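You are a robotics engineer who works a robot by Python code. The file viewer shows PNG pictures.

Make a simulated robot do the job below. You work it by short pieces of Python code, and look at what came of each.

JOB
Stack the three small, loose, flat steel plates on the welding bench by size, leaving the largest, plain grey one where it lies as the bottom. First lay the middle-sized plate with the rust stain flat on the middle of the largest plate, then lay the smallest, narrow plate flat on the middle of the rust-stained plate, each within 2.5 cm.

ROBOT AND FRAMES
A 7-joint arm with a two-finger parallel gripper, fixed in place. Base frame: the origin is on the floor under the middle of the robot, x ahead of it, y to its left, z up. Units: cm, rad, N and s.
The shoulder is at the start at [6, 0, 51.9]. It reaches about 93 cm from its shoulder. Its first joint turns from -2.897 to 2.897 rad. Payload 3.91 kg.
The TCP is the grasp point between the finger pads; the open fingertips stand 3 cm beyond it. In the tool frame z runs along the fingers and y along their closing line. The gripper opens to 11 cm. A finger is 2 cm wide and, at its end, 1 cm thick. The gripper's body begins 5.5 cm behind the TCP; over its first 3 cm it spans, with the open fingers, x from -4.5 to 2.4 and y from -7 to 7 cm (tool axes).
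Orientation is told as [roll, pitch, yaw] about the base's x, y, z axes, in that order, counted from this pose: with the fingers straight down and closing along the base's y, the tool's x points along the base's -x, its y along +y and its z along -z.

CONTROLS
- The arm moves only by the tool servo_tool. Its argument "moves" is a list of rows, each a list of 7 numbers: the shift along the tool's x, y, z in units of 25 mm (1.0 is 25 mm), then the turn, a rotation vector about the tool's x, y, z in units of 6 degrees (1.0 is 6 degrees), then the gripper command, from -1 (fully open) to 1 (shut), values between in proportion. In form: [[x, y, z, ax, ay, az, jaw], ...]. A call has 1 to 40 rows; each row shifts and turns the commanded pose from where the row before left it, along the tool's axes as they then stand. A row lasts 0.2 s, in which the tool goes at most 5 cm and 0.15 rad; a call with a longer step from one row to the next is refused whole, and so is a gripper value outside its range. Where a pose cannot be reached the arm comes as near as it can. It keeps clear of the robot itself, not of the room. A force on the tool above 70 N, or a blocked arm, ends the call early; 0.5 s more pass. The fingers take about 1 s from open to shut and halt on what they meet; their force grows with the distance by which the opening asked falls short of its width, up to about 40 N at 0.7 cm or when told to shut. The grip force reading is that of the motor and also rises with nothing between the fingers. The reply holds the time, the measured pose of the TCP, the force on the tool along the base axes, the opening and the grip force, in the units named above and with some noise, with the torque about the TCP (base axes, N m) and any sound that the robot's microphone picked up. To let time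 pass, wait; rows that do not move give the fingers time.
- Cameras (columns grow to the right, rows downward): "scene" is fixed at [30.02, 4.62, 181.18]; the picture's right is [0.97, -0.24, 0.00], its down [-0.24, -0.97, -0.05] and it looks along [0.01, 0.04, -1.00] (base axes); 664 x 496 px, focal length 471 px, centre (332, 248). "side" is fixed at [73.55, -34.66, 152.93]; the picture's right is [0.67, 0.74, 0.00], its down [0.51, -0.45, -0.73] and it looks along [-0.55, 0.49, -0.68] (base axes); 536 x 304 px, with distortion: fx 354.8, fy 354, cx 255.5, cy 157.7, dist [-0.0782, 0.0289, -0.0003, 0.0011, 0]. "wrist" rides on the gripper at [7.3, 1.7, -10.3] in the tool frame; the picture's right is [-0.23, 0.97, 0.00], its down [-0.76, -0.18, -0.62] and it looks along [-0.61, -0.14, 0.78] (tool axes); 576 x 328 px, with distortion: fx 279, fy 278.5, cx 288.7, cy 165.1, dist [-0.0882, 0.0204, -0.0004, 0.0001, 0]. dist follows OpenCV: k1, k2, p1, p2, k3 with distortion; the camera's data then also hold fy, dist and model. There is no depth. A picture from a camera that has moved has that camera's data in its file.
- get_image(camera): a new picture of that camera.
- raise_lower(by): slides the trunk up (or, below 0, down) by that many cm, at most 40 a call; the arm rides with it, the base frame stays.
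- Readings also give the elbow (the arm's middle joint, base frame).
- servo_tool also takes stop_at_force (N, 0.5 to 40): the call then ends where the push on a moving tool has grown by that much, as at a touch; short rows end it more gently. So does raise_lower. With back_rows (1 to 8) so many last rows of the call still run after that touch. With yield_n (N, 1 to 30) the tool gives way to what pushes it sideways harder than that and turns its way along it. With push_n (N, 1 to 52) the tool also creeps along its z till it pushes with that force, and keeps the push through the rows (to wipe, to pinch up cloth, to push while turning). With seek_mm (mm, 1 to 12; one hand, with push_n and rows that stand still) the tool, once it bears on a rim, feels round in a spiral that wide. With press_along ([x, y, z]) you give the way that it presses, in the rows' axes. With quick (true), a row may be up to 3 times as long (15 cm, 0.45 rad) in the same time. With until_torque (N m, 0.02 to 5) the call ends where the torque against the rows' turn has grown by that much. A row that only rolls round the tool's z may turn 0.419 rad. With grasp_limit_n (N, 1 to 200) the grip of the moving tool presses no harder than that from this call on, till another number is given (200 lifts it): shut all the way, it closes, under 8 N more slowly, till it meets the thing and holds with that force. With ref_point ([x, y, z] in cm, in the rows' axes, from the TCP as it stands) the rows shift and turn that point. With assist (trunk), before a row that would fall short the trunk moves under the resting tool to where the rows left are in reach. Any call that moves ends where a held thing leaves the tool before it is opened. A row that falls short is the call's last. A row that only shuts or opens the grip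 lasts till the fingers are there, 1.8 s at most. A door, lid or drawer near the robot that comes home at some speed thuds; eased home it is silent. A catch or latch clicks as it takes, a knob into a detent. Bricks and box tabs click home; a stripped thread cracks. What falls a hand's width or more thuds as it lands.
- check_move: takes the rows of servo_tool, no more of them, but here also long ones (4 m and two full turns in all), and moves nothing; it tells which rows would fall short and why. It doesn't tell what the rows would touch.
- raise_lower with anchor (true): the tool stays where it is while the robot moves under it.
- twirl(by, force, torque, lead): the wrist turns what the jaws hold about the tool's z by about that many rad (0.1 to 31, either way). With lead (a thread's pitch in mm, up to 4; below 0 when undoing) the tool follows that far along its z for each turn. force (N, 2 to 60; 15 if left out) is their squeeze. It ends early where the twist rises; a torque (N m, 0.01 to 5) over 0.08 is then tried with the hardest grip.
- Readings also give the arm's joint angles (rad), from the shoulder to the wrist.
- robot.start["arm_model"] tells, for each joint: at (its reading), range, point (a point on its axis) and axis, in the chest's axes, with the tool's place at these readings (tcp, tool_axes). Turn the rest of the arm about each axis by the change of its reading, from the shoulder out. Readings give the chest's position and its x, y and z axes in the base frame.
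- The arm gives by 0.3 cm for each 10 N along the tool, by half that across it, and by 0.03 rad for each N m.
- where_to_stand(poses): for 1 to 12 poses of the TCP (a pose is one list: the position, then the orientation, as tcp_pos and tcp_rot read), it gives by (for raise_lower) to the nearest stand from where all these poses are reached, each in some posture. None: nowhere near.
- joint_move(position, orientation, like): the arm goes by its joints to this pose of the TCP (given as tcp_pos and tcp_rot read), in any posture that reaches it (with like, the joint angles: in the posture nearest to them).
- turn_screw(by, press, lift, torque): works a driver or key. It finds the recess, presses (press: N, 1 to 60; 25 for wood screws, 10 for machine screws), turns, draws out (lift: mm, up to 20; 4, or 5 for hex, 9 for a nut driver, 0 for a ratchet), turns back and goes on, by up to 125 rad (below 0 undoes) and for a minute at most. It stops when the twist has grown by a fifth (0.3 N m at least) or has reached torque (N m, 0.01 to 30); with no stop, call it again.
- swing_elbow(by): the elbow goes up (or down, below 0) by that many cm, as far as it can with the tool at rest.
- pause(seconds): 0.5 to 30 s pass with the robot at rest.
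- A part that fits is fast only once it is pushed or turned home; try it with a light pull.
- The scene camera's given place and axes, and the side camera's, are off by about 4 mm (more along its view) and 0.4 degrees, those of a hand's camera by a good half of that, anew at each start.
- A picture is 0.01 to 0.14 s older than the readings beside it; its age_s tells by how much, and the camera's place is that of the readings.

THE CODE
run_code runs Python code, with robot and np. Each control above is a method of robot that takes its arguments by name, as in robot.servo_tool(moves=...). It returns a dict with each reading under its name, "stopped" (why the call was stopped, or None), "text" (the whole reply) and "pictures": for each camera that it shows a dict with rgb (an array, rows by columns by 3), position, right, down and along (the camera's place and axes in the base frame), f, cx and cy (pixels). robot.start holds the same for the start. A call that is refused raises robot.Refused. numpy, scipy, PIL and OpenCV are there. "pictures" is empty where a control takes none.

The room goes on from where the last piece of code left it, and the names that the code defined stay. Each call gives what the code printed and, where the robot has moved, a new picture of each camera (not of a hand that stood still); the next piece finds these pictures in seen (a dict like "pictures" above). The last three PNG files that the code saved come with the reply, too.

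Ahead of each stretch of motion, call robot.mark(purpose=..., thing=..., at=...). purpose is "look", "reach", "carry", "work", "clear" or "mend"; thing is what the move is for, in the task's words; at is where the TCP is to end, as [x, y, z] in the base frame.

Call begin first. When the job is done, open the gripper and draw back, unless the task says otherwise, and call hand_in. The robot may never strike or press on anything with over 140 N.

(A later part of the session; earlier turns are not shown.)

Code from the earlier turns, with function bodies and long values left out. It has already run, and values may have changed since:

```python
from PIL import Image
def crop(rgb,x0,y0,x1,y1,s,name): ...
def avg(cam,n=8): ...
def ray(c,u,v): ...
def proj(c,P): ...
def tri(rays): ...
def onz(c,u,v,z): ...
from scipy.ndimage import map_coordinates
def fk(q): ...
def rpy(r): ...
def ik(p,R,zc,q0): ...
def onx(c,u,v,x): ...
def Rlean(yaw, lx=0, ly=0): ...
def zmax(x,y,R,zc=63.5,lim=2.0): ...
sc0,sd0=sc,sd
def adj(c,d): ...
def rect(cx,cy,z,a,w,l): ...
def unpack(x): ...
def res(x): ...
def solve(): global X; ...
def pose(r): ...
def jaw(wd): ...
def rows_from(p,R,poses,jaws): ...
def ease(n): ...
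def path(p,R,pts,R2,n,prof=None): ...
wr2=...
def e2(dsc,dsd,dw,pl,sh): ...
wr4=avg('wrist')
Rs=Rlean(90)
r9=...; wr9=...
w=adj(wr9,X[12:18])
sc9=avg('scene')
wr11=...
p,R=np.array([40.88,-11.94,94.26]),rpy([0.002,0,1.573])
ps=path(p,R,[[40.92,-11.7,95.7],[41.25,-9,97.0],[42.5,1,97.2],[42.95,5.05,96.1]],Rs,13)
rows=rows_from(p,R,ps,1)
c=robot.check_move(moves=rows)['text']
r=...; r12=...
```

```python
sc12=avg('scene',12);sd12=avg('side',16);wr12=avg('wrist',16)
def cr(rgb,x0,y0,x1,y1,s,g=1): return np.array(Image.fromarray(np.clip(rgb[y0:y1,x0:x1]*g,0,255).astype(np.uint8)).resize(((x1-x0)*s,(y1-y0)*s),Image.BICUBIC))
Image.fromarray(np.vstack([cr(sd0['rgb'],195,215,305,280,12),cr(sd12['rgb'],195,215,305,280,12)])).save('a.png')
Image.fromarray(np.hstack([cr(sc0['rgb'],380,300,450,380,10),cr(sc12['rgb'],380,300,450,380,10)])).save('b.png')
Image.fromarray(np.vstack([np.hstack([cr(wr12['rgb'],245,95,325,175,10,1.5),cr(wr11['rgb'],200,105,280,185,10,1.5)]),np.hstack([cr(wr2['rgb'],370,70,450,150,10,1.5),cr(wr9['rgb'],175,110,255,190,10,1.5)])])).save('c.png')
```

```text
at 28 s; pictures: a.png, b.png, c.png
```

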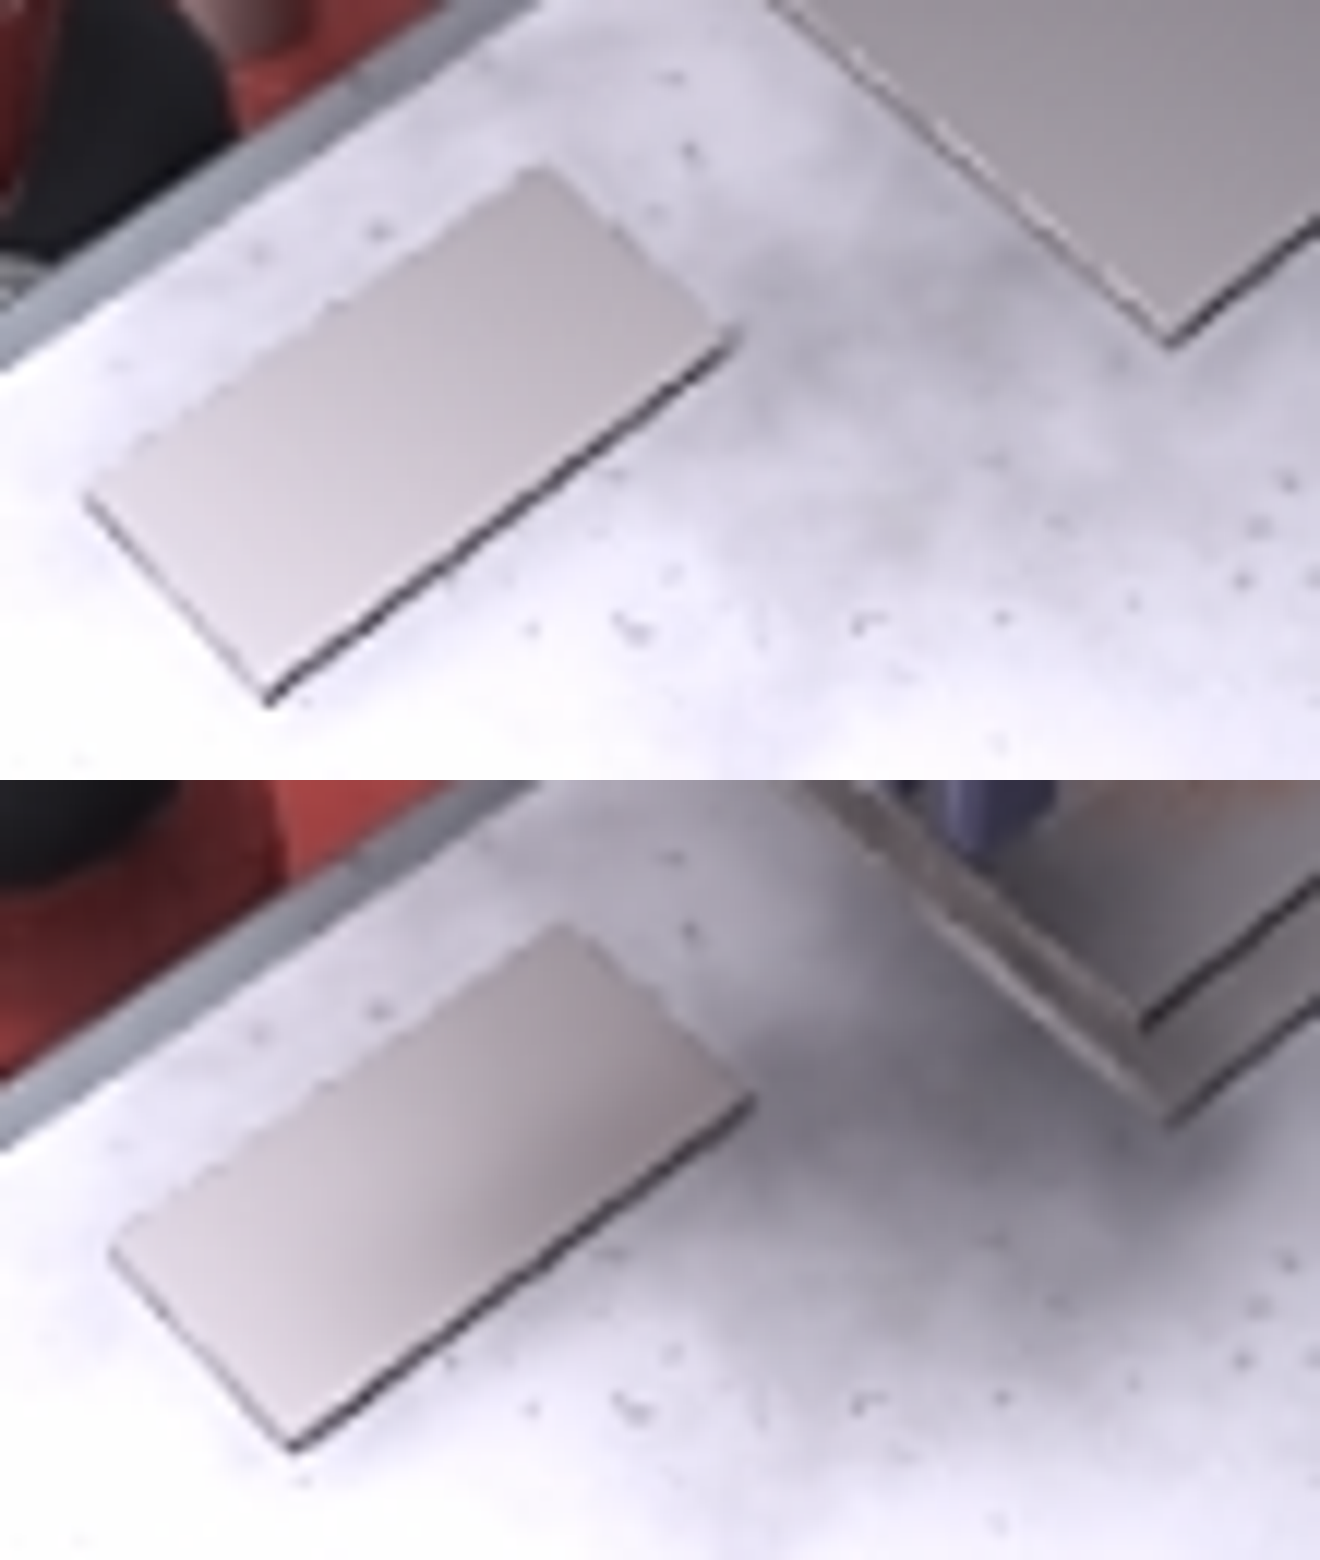

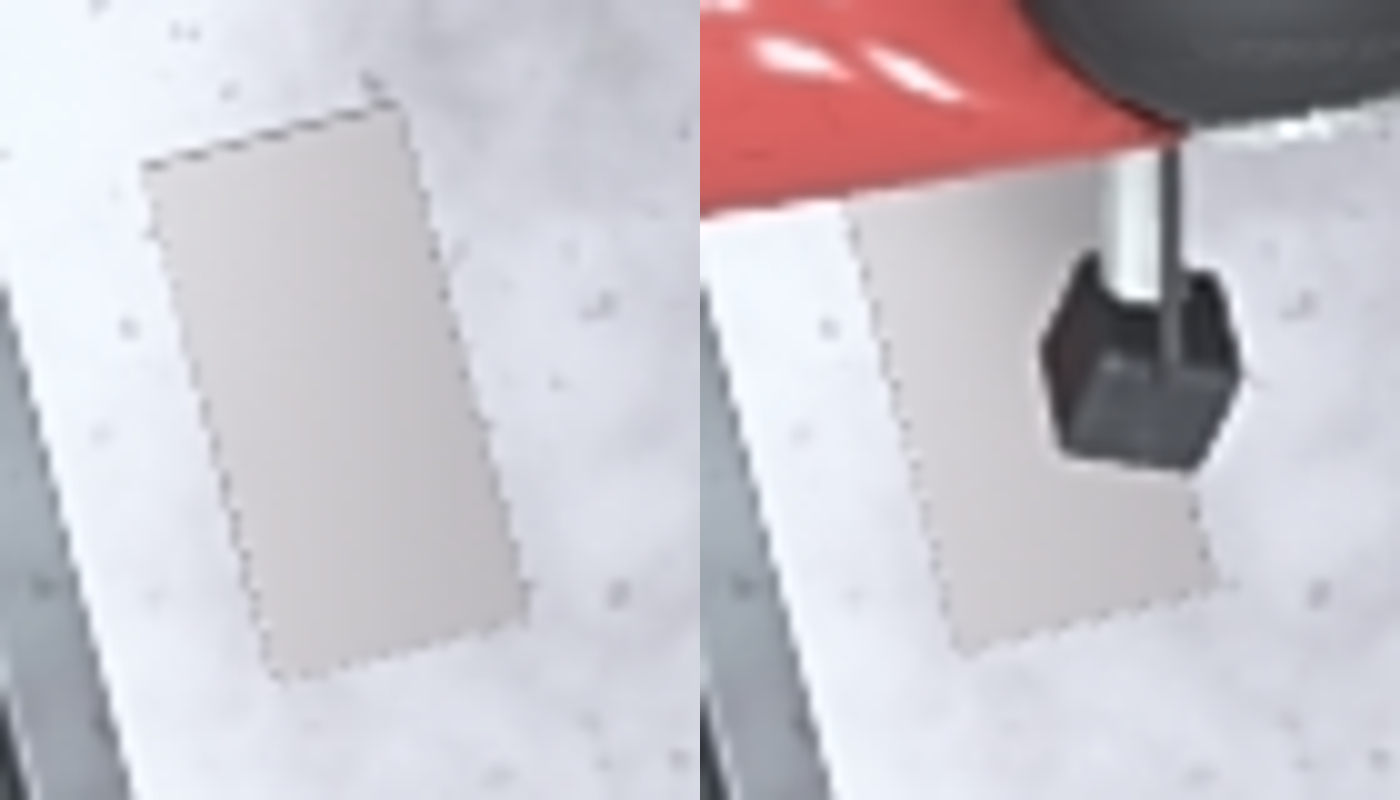

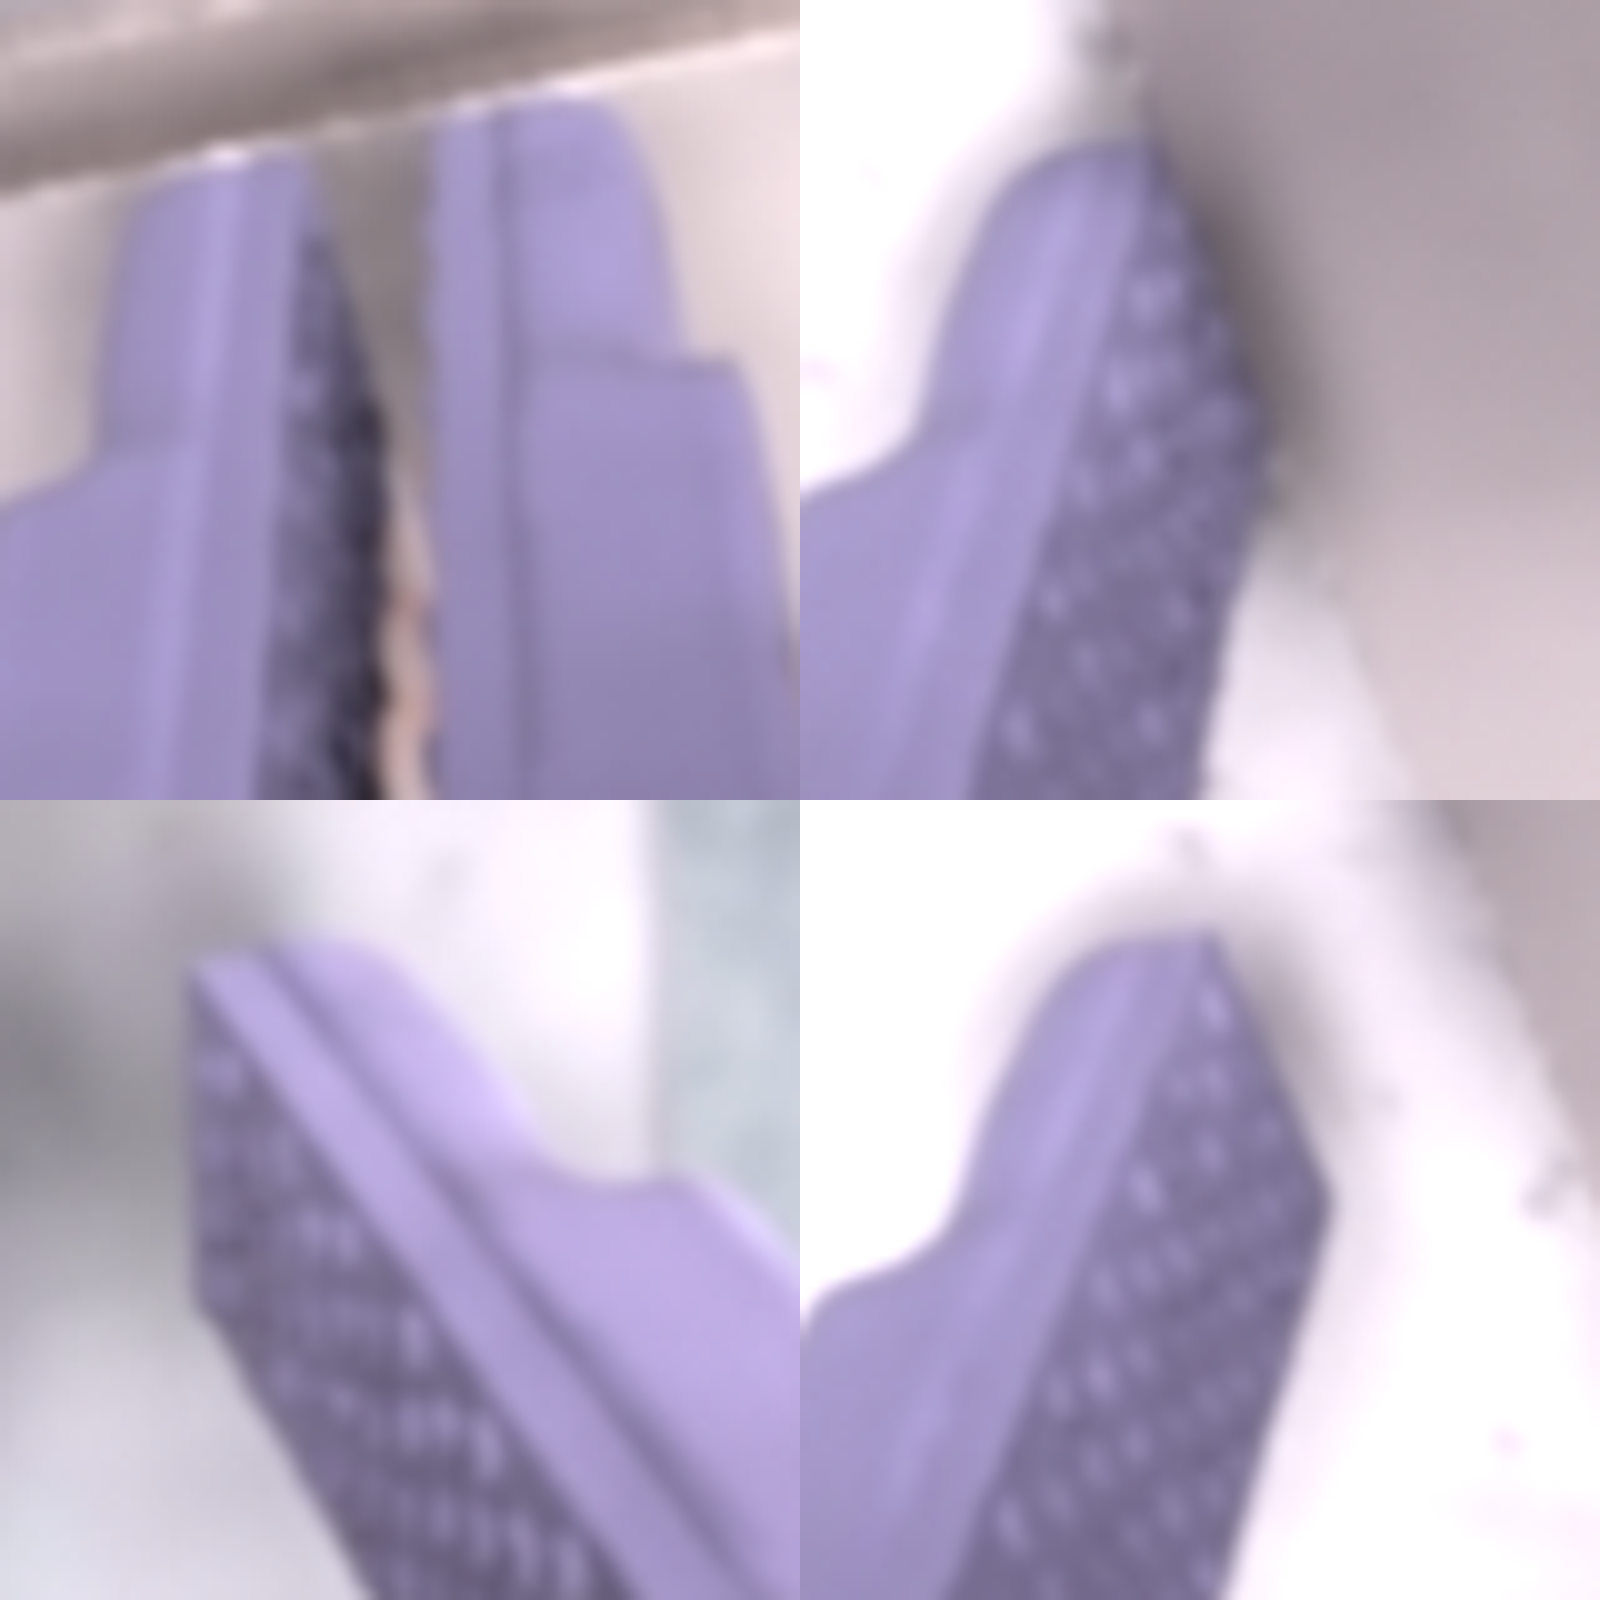

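```python
b=adj(sd12,X[6:12]);a=adj(sc12,X[:6])
old=np.array([onz(b,194.5+u/12,214.5+v/12,91.6) for u,v in ((543,160),(738,330),(268,690),(85,493))])
new=np.array([onz(b,194.5+u/12,214.5+(v-780)/12,91.6) for u,v in ((561,918),(756,1088),(292,1438),(108,1247))])
print(new-old,(new-old).mean(0))
print([onz(a,379.5+u2/10,299.5+v2/10,91.6)-onz(a,379.5+u/10,299.5+v/10,91.6) for (u,v),(u2,v2) in (((276,685),(257,657)),((533,620),(518,588)))])
def prof(img,P0,P1):
    u=proj(b,np.array([P0,P1]));d=u[1]-u[0];n=np.array([-d[1],d[0]])/np.linalg.norm(d)
    g=img.mean(2);o=np.arange(-4,5.1,.5)
    v=[map_coordinates(g,(u[0]+np.linspace(.15,.85,40)[:,None]*d+k*n).T[::-1],order=1).mean() for k in o]
    m=(np.array(P0)+P1)/2;pp=proj(b,np.array([m,m-[0,0,1]]))
    return np.array(v).round(0),(pp[1]-pp[0])@n
for k,i in (('rust',18),('big',24),('small',30)):
    C=rect(*X[i:i+6]);print(k,*prof(sd0['rgb'],C[2],C[1]))
w=adj(wr11,X[12:18])
for z in (91.4,91.6,91.8):
    Q=np.array([onz(w,u/3-.5,v/3-.5,z) for u,v in ((624,131),(946,48),(1027,552),(800,593))]);print(z,Q.mean(0),[round(np.linalg.norm(Q[i]-Q[i-1]),2) for i in range(4)])
print(w['position'],wr4['position'])
```

```text
[[-0.15  0.54  0.  ]
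 [-0.12  0.52  0.  ]
 [-0.19  0.63  0.  ]
 [-0.15  0.57  0.  ]] [-0.15  0.57  0.  ]
[array([-0.22,  0.59,  0.  ]), array([-0.13,  0.64,  0.  ])]
rust [116. 116. 116. 116. 117. 118. 118. 109.  85.  60.  54.  66.  78.  83.  84.  84.  85.  86.  87.] 1.8874048523292366
big [147. 147. 147. 148. 148. 150. 151. 144. 122.  94.  89. 116. 148. 163. 166. 166. 168. 170. 172.] 1.8157095074740937
small [204. 205. 205. 206. 208. 210. 204. 176. 134. 118. 149. 195. 219. 225. 225. 226. 227. 229. 232.] 2.252616798507686
91.4 [ 40.66 -11.88  91.4 ] [np.float64(10.05), np.float64(4.94), np.float64(10.0), np.float64(5.03)]
91.6 [ 40.63 -12.    91.6 ] [np.float64(9.9), np.float64(4.87), np.float64(9.85), np.float64(4.96)]
91.8 [ 40.61 -12.11  91.8 ] [np.float64(9.75), np.float64(4.79), np.float64(9.7), np.float64(4.88)]
[ 38.88 -19.34 104.56] [ 39.83  23.92 103.26]
at 28 s; pictures: none, as the robot has not moved
```

```python
p,R=pose(r12)
ps=path(p,R,[[41.2,-8.3,96.8],[40.72,-11.42,95.1]],Rs,8)
robot.mark(purpose="mend",thing="smallest, narrow plate",at=[40.7,-11.4,94.2])
r=robot.servo_tool(moves=rows_from(p,R,ps,jaw(6.5)));print(r['text']);r13=r
wr13=avg('wrist');Image.fromarray(np.clip(wr13['rgb'],0,255).astype(np.uint8)).resize((576*3,328*3),Image.BICUBIC).save('a.png')
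```

```text
clock: 29.6
tcp_pos: [40.64, -11.45, 94.99]
tcp_rot: [-0.001, 0.0, 1.574]
force: [-0.1, 0.0, 0.3]
ft_torque: [0.0, -0.02, -0.02]
width: 6.51
gripper_force: 0.1
joint angles: [-0.012, 0.03, -0.349, 1.218, 0.012, 1.894, -1.908]
elbow: [10.5, -1.28, 100.76]
joints allow a turn about the tool's z of: [4.887, -1.047]
trunk travel left (down, up): [-19.0, 0.0]
chest position: [0.06, 0.07, 63.48]
chest axes: [[1.0, 0.0, -0.0011], [0.0, 1.0, -0.0006], [0.0011, 0.0006, 1.0]]
at 30 s; pictures: scene, wrist, side, a.png
```

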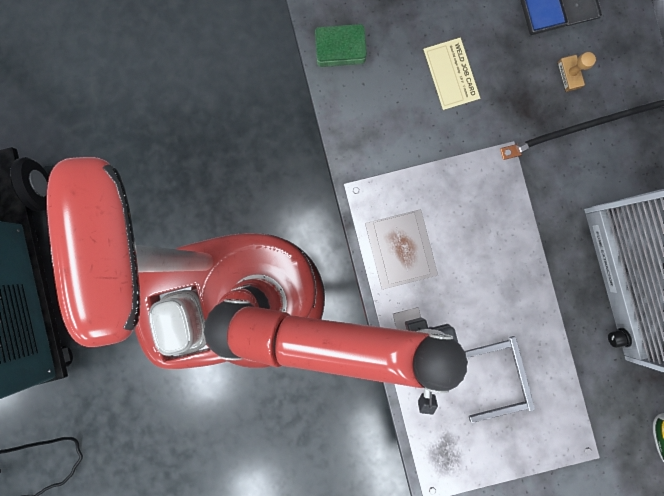

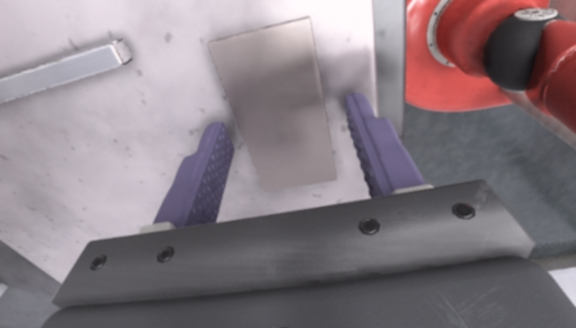

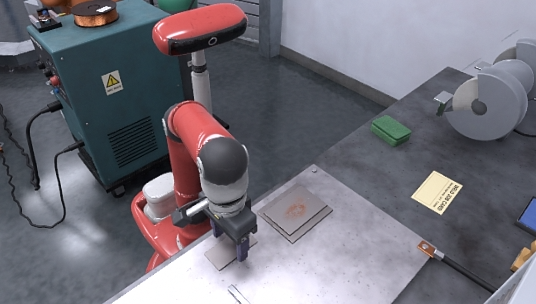

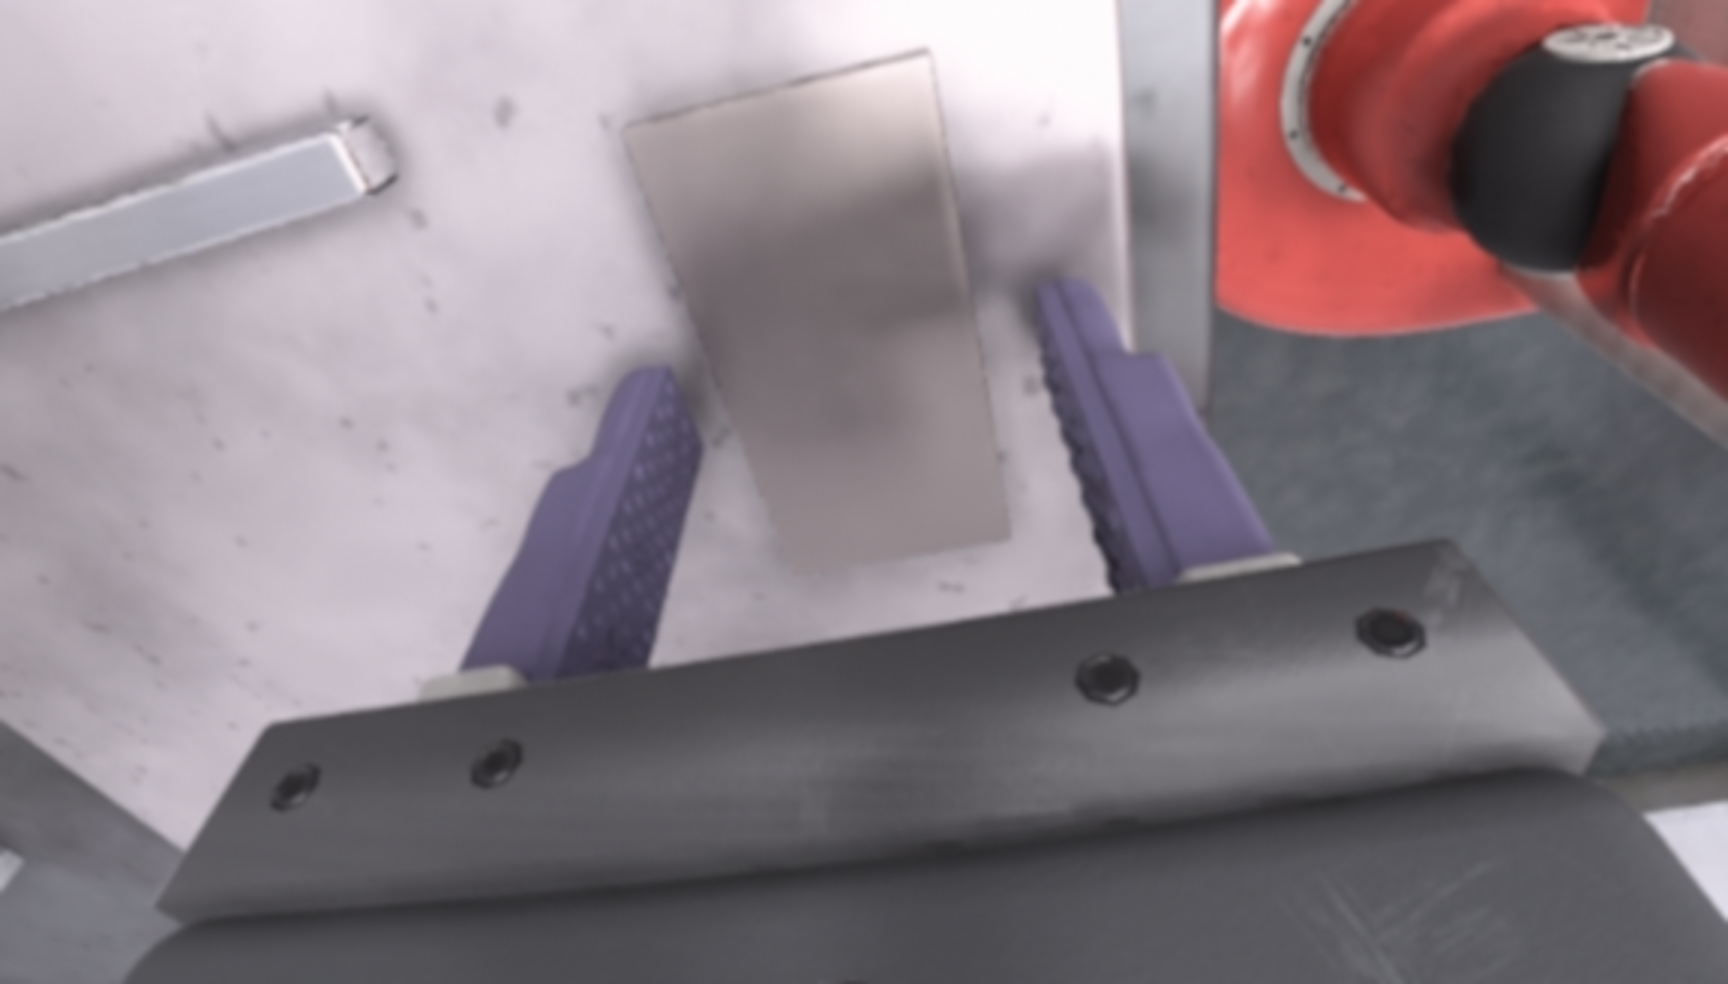

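```python
w=adj(wr13,X[12:18])
Q=np.array([onz(w,u/3-.5,v/3-.5,91.6) for u,v in ((622,128),(930,49),(1011,539),(790,578))]);print(Q,Q.mean(0),wr13['position'])
p,R=pose(r13)
tg=np.array([40.74,-11.42,0])
ps=[(np.r_[p[:2]+(tg[:2]-p[:2])*f,z],Rs) for f,z in ((.6,94.65),(1,94.4),(1,94.26),(1,94.16),(1,94.08))]
rows=rows_from(p,R,ps,jaw(5.9))+[[0,0,0,0,0,0,jaw(5.9)]]*2
r=robot.servo_tool(moves=rows);print(r['text']);r14=r
```

```text
[[ 43.16 -16.31  91.6 ]
 [ 38.25 -16.33  91.6 ]
 [ 38.27  -6.37  91.6 ]
 [ 43.29  -6.33  91.6 ]] [ 40.74 -11.34  91.6 ] [ 38.87 -18.72 105.3 ]
clock: 31.1
tcp_pos: [40.71, -11.42, 94.2]
tcp_rot: [-0.001, 0.0, 1.568]
force: [2.8, -0.4, 5.0]
mean force: [2.01, 0.06, 4.19]
ft_torque: [0.01, 0.06, 0.0]
width: 5.88
gripper_force: 0.1
joint angles: [-0.016, 0.023, -0.346, 1.248, 0.009, 1.871, -1.895]
elbow: [10.37, -1.13, 100.91]
joints allow a turn about the tool's z of: [4.887, -1.047]
trunk travel left (down, up): [-19.0, 0.0]
chest position: [0.07, 0.07, 63.49]
chest axes: [[1.0, 0.0, -0.0012], [0.0, 1.0, -0.0007], [0.0012, 0.0007, 1.0]]
at 31 s; pictures: scene, wrist, side
```

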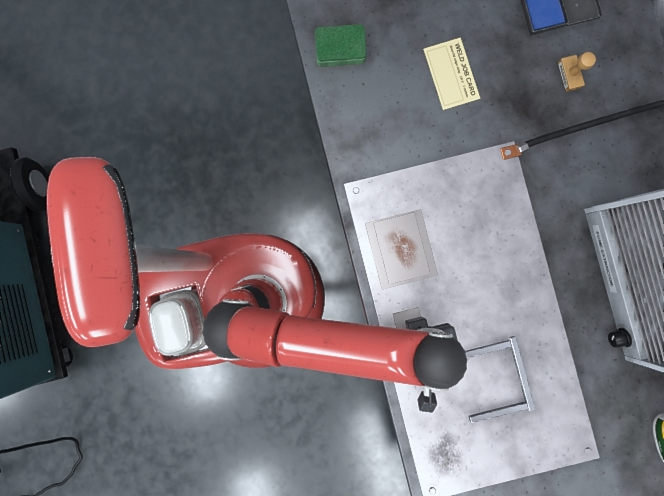

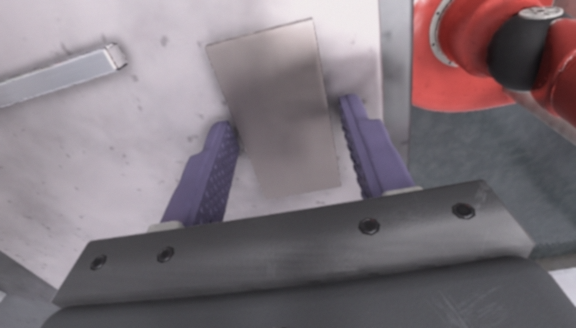

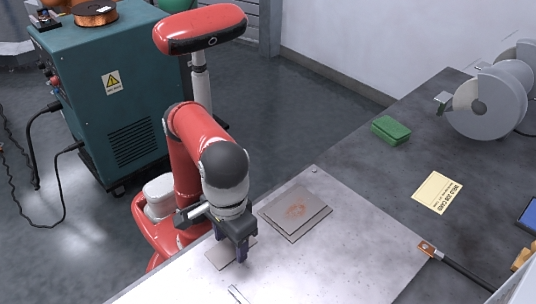

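```python
r=robot.servo_tool(moves=[[0,0,0,0,0,0,1]],grasp_limit_n=16);print(r['text']);r15=r
wr15=avg('wrist',12)
if 4.7<r['width']<5.15:
    robot.mark(purpose="carry",thing="smallest, narrow plate",at=[42.95,5.05,95.35])
    r=robot.servo_tool(moves=[[0,0,-d/2.5,0,0,0,1] for d in (.1,.15,.2,.2,.15)]);print(r['text']);r16=r
    wr16=avg('wrist',12)
    Image.fromarray(np.hstack([cr(wr15['rgb'],190,0,380,220,4),cr(wr16['rgb'],190,0,380,220,4)])).save('a.png')
```

```text
clock: 32.1
tcp_pos: [40.7, -11.44, 94.3]
tcp_rot: [-0.001, 0.0, 1.568]
force: [-0.8, 0.5, 4.4]
mean force: [0.9, 0.2, 4.56]
ft_torque: [0.05, 0.05, -0.02]
width: 4.98
gripper_force: 13.8
joint angles: [-0.014, 0.023, -0.346, 1.25, 0.009, 1.871, -1.895]
elbow: [10.37, -1.13, 100.91]
joints allow a turn about the tool's z of: [4.887, -1.047]
trunk travel left (down, up): [-19.0, 0.0]
chest position: [0.08, 0.05, 63.58]
chest axes: [[1.0, 0.0, -0.0006], [0.0, 1.0, -0.0008], [0.0006, 0.0008, 1.0]]
clock: 33.6
tcp_pos: [40.8, -11.36, 94.91]
tcp_rot: [0.001, 0.0, 1.568]
force: [0.0, -0.1, -1.7]
ft_torque: [-0.01, 0.0, 0.0]
width: 4.98
gripper_force: 13.5
joint angles: [-0.012, 0.031, -0.347, 1.218, 0.012, 1.894, -1.897]
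elbow: [10.87, -1.2, 100.88]
joints allow a turn about the tool's z of: [4.887, -1.047]
trunk travel left (down, up): [-19.0, 0.0]
chest position: [0.13, 0.03, 63.58]
chest axes: [[1.0, 0.0, -0.0013], [0.0, 1.0, -0.0006], [0.0013, 0.0006, 1.0]]
at 34 s; pictures: scene, wrist, side, a.png
```

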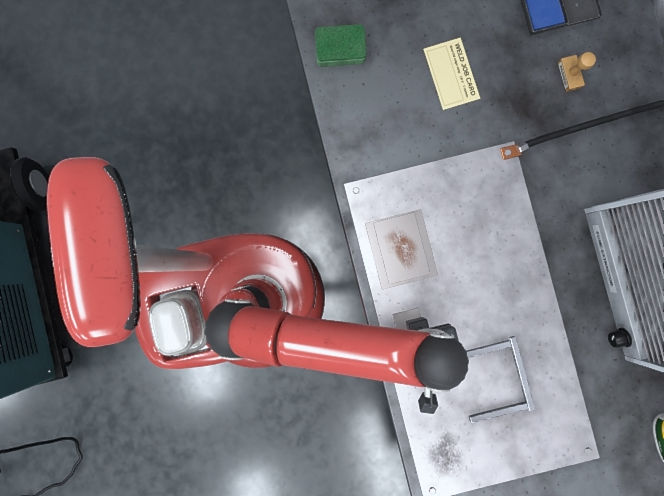

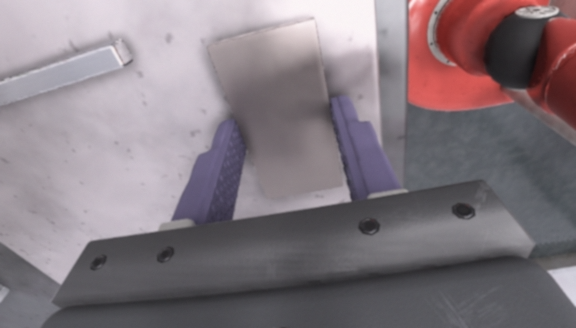

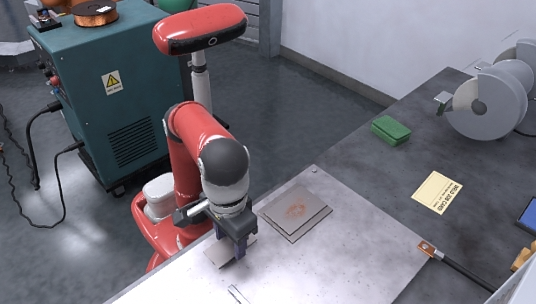

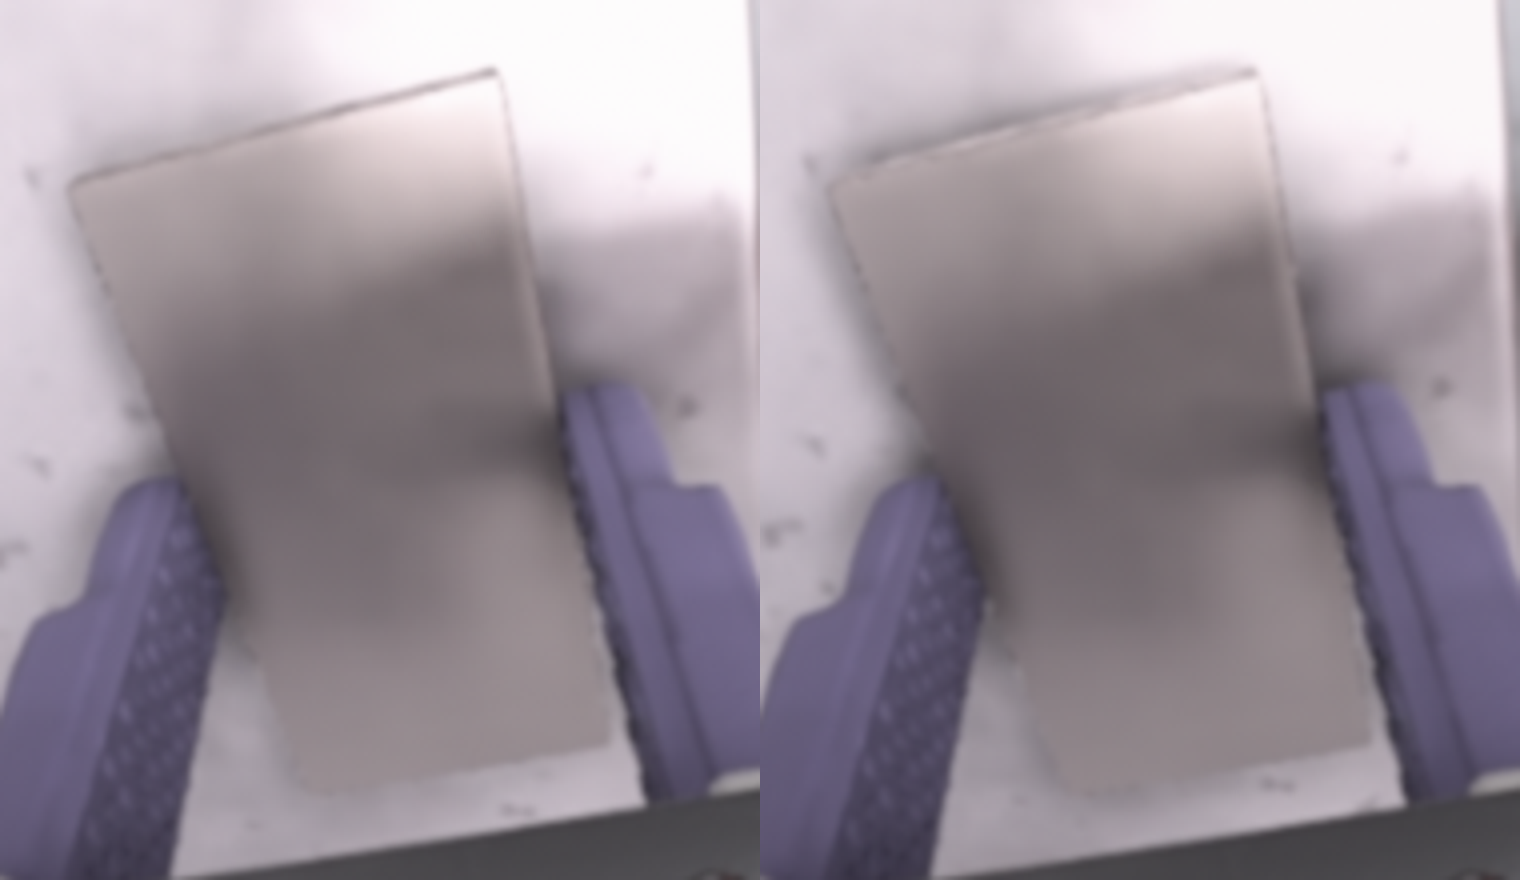

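```python
p,R=np.array([40.76,-11.39,94.87]),rpy(r16['tcp_rot'])
ps=path(p,R,[[41.05,-9.4,95.9],[41.5,-6.5,96.25],[42.5,1.5,96.2],[42.95,5.0,95.8]],Rs,16)
r=robot.servo_tool(moves=rows_from(p,R,ps,1));print(r['text']);r17=r
wr17=avg('wrist');Image.fromarray(np.clip(wr17['rgb'],0,255).astype(np.uint8)).resize((576*3,328*3),Image.BICUBIC).save('a.png')
```

```text
clock: 37.3
tcp_pos: [42.89, 4.94, 95.77]
tcp_rot: [-0.001, 0.002, 1.568]
force: [0.1, 0.3, -1.6]
ft_torque: [-0.02, -0.03, -0.03]
width: 4.98
gripper_force: 13.3
joint angles: [-0.248, 0.063, -0.126, 1.147, 0.009, 1.932, -1.442]
elbow: [12.22, 1.02, 100.77]
joints allow a turn about the tool's z of: [4.363, -1.571]
trunk travel left (down, up): [-19.0, 0.0]
chest position: [0.13, 0.08, 63.58]
chest axes: [[1.0, 0.0, -0.0014], [0.0, 1.0, -0.0013], [0.0014, 0.0013, 1.0]]
at 37 s; pictures: scene, wrist, side, a.png
```

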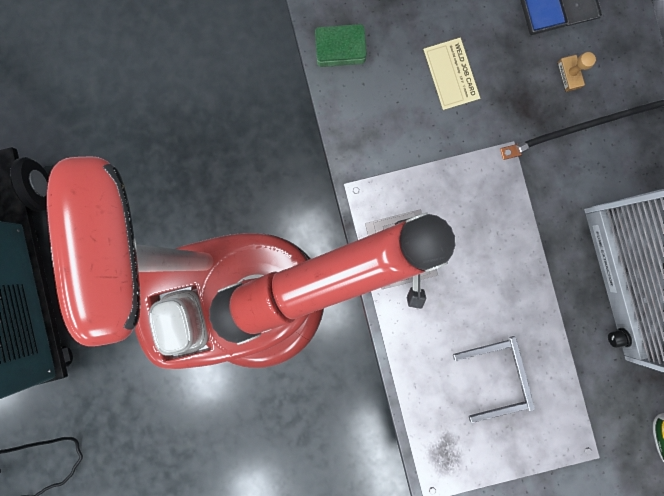

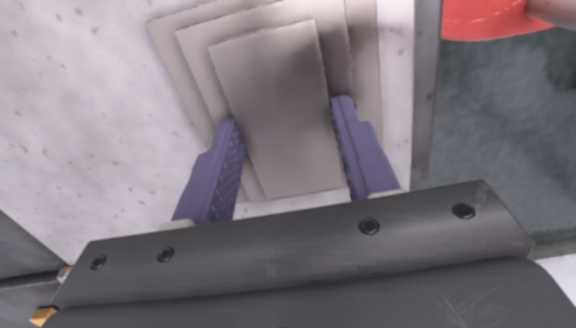

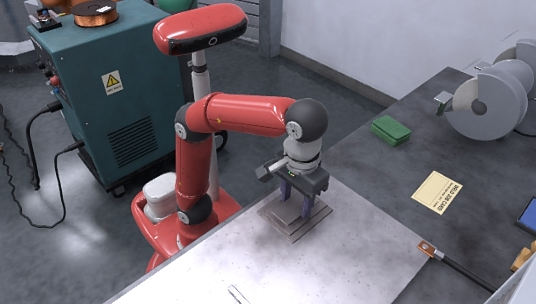

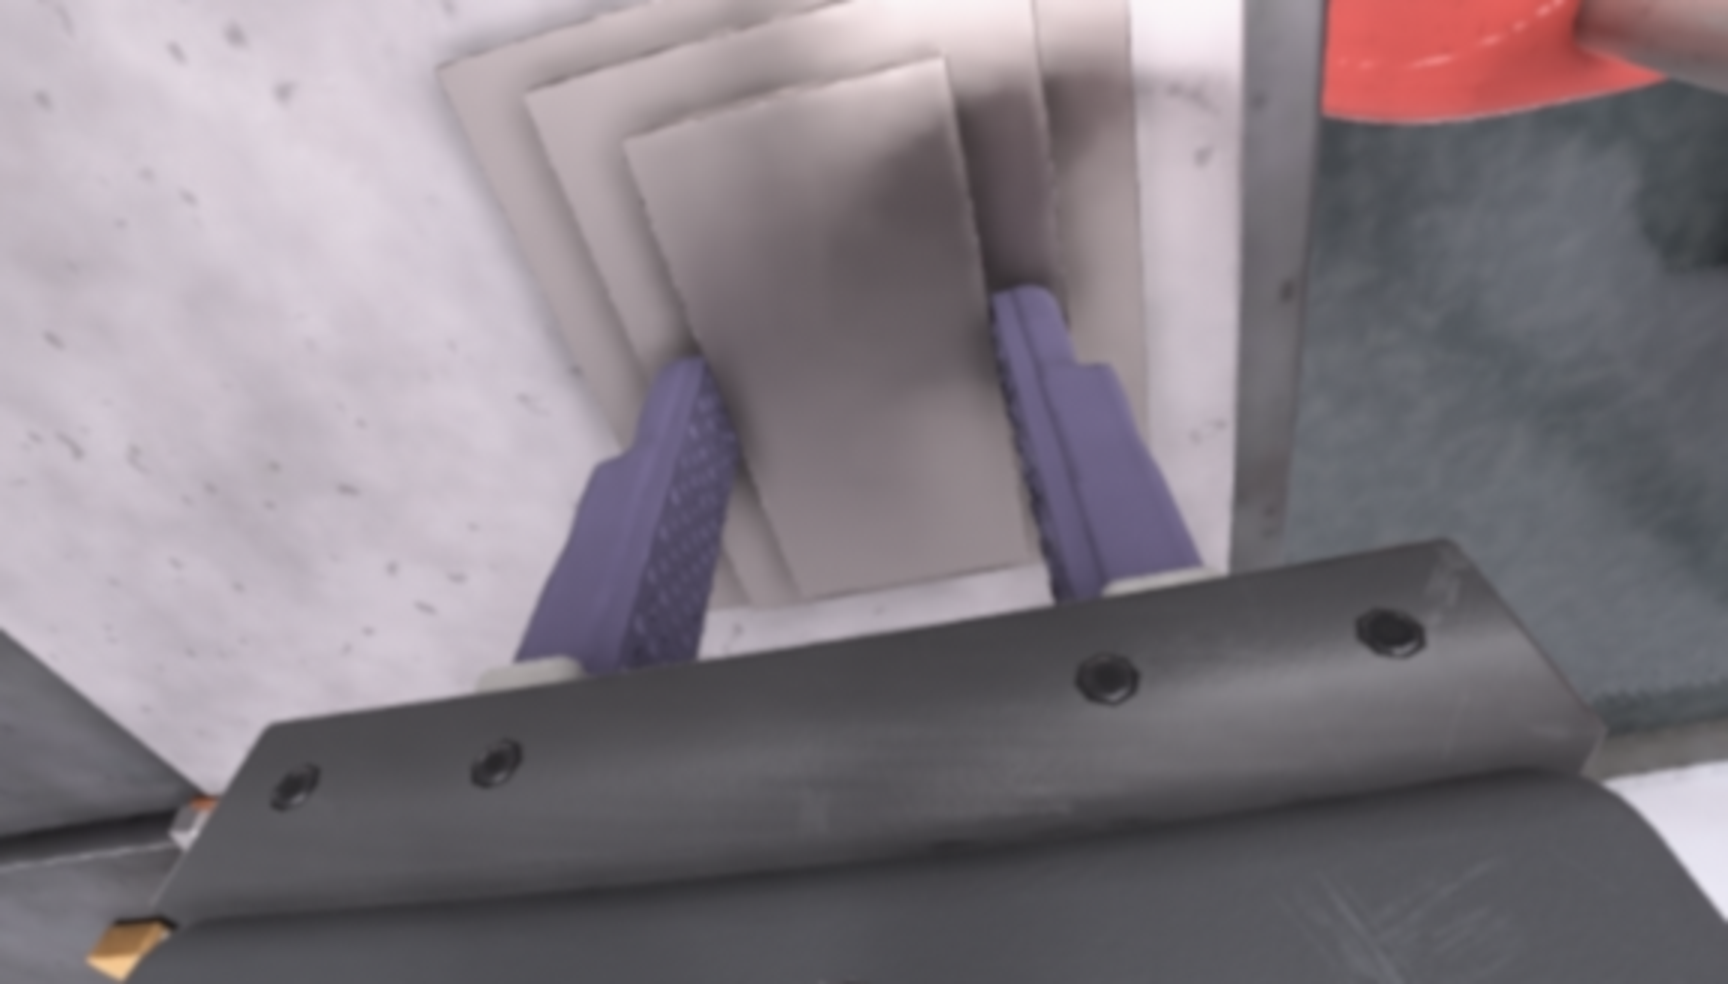

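```python
r=robot.servo_tool(moves=[[0,0,.04,0,0,0,1]]*10,stop_at_force=3);print(r['text']);r18=r
sd18=avg('side');crop(sd18['rgb'],230,150,360,260,9,'b.png')
```

```text
clock: 39.2
tcp_pos: [42.94, 5.07, 95.35]
tcp_rot: [-0.001, 0.002, 1.568]
force: [0.7, -0.6, -0.6]
ft_torque: [0.06, -0.04, -0.02]
width: 4.98
gripper_force: 12.9
joint angles: [-0.248, 0.056, -0.126, 1.169, 0.007, 1.915, -1.442]
elbow: [11.63, 0.97, 100.64]
joints allow a turn about the tool's z of: [4.363, -1.571]
trunk travel left (down, up): [-19.0, 0.0]
chest position: [0.13, 0.08, 63.58]
chest axes: [[1.0, 0.0, -0.0014], [0.0, 1.0, -0.0013], [0.0014, 0.0013, 1.0]]
stopped in row 7: the force on the tool changed by as much as was asked; the commanded pose now lies on the row's line, as far along as the tool got
at 39 s; pictures: scene, wrist, side, b.png
```

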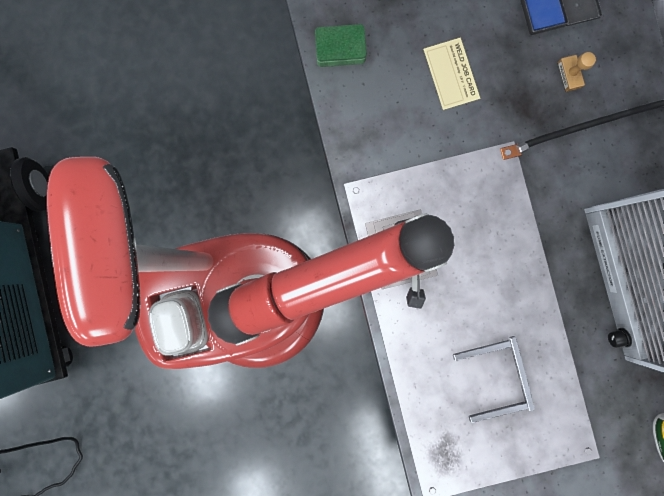

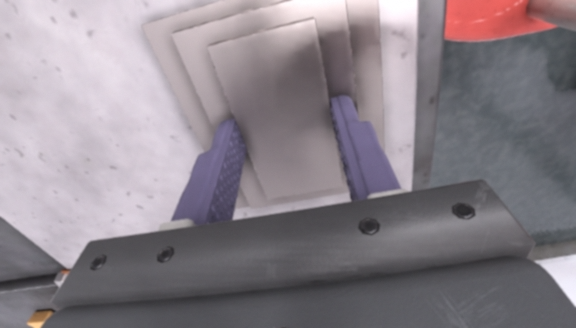

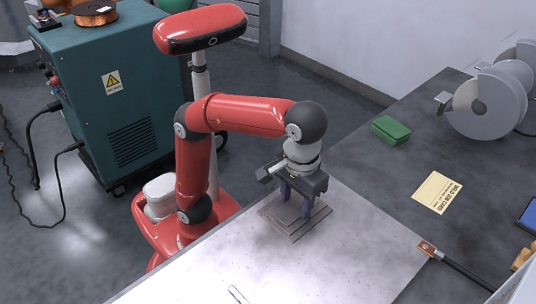

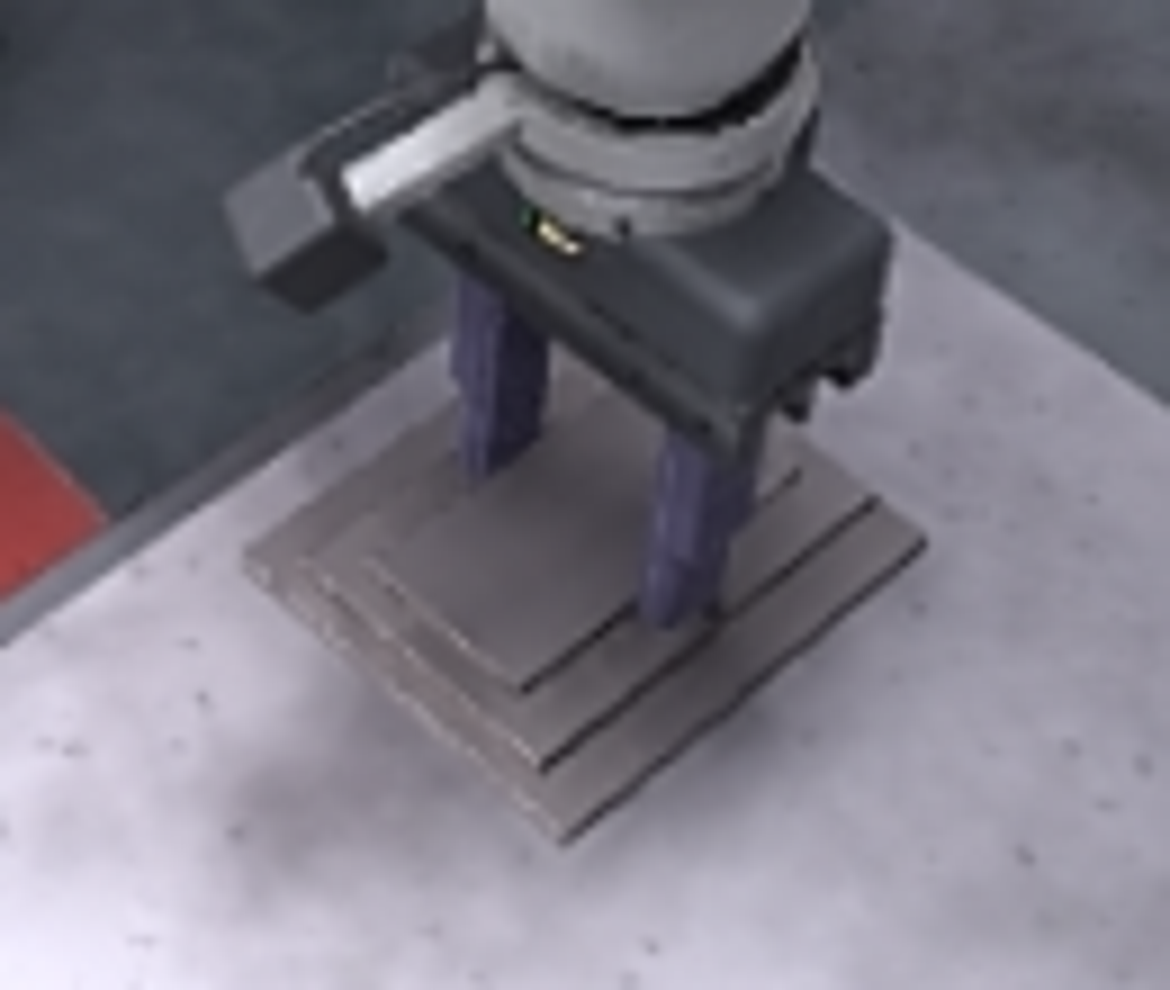

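```python
p,R=pose(r18)
ps=path(p,R,[[42.85,5.15,96.9],[40.5,7,98.3],[29,15,100.5]],Rlean(90,5.5,3),12)
rows=rows_from(p,R,ps,[jaw(6.2),jaw(6.8),jaw(8.5)]+[-1]*9)
c=robot.check_move(moves=rows)['text'];print(c)
if 'every row' in c:
    robot.mark(purpose="clear",thing="smallest, narrow plate",at=[29,15,100.5])
    r=robot.servo_tool(moves=[[0,0,0,0,0,0,jaw(6.2)]]);print(r['width'],r['force'])
    if r['width']>5.7:
        r=robot.servo_tool(moves=rows);print(r['text'])
        scF=avg('scene',12);sdF=avg('side',12)
        crop(scF['rgb'],350,195,450,305,9,'a.png');crop(sdF['rgb'],230,150,360,260,9,'b.png')
```

```text
every row is in reach
6.22 [1.4, 0.2, -0.4]
clock: 43.2
tcp_pos: [28.93, 14.81, 100.65]
tcp_rot: [-0.093, -0.053, 1.571]
force: [0.1, 0.3, 0.2]
ft_torque: [0.01, 0.03, 0.02]
width: 10.99
gripper_force: 0.1
joint angles: [-0.417, -0.19, 0.108, 1.255, 0.024, 1.969, -1.035]
elbow: [2.84, -0.87, 100.98]
joints allow a turn about the tool's z of: [4.363, -2.094]
trunk travel left (down, up): [-19.0, 0.0]
chest position: [0.05, 0.09, 63.58]
chest axes: [[1.0, 0.0, -0.0002], [0.0, 1.0, -0.0015], [0.0002, 0.0015, 1.0]]
at 43 s; pictures: scene, wrist, side, a.png, b.png
```

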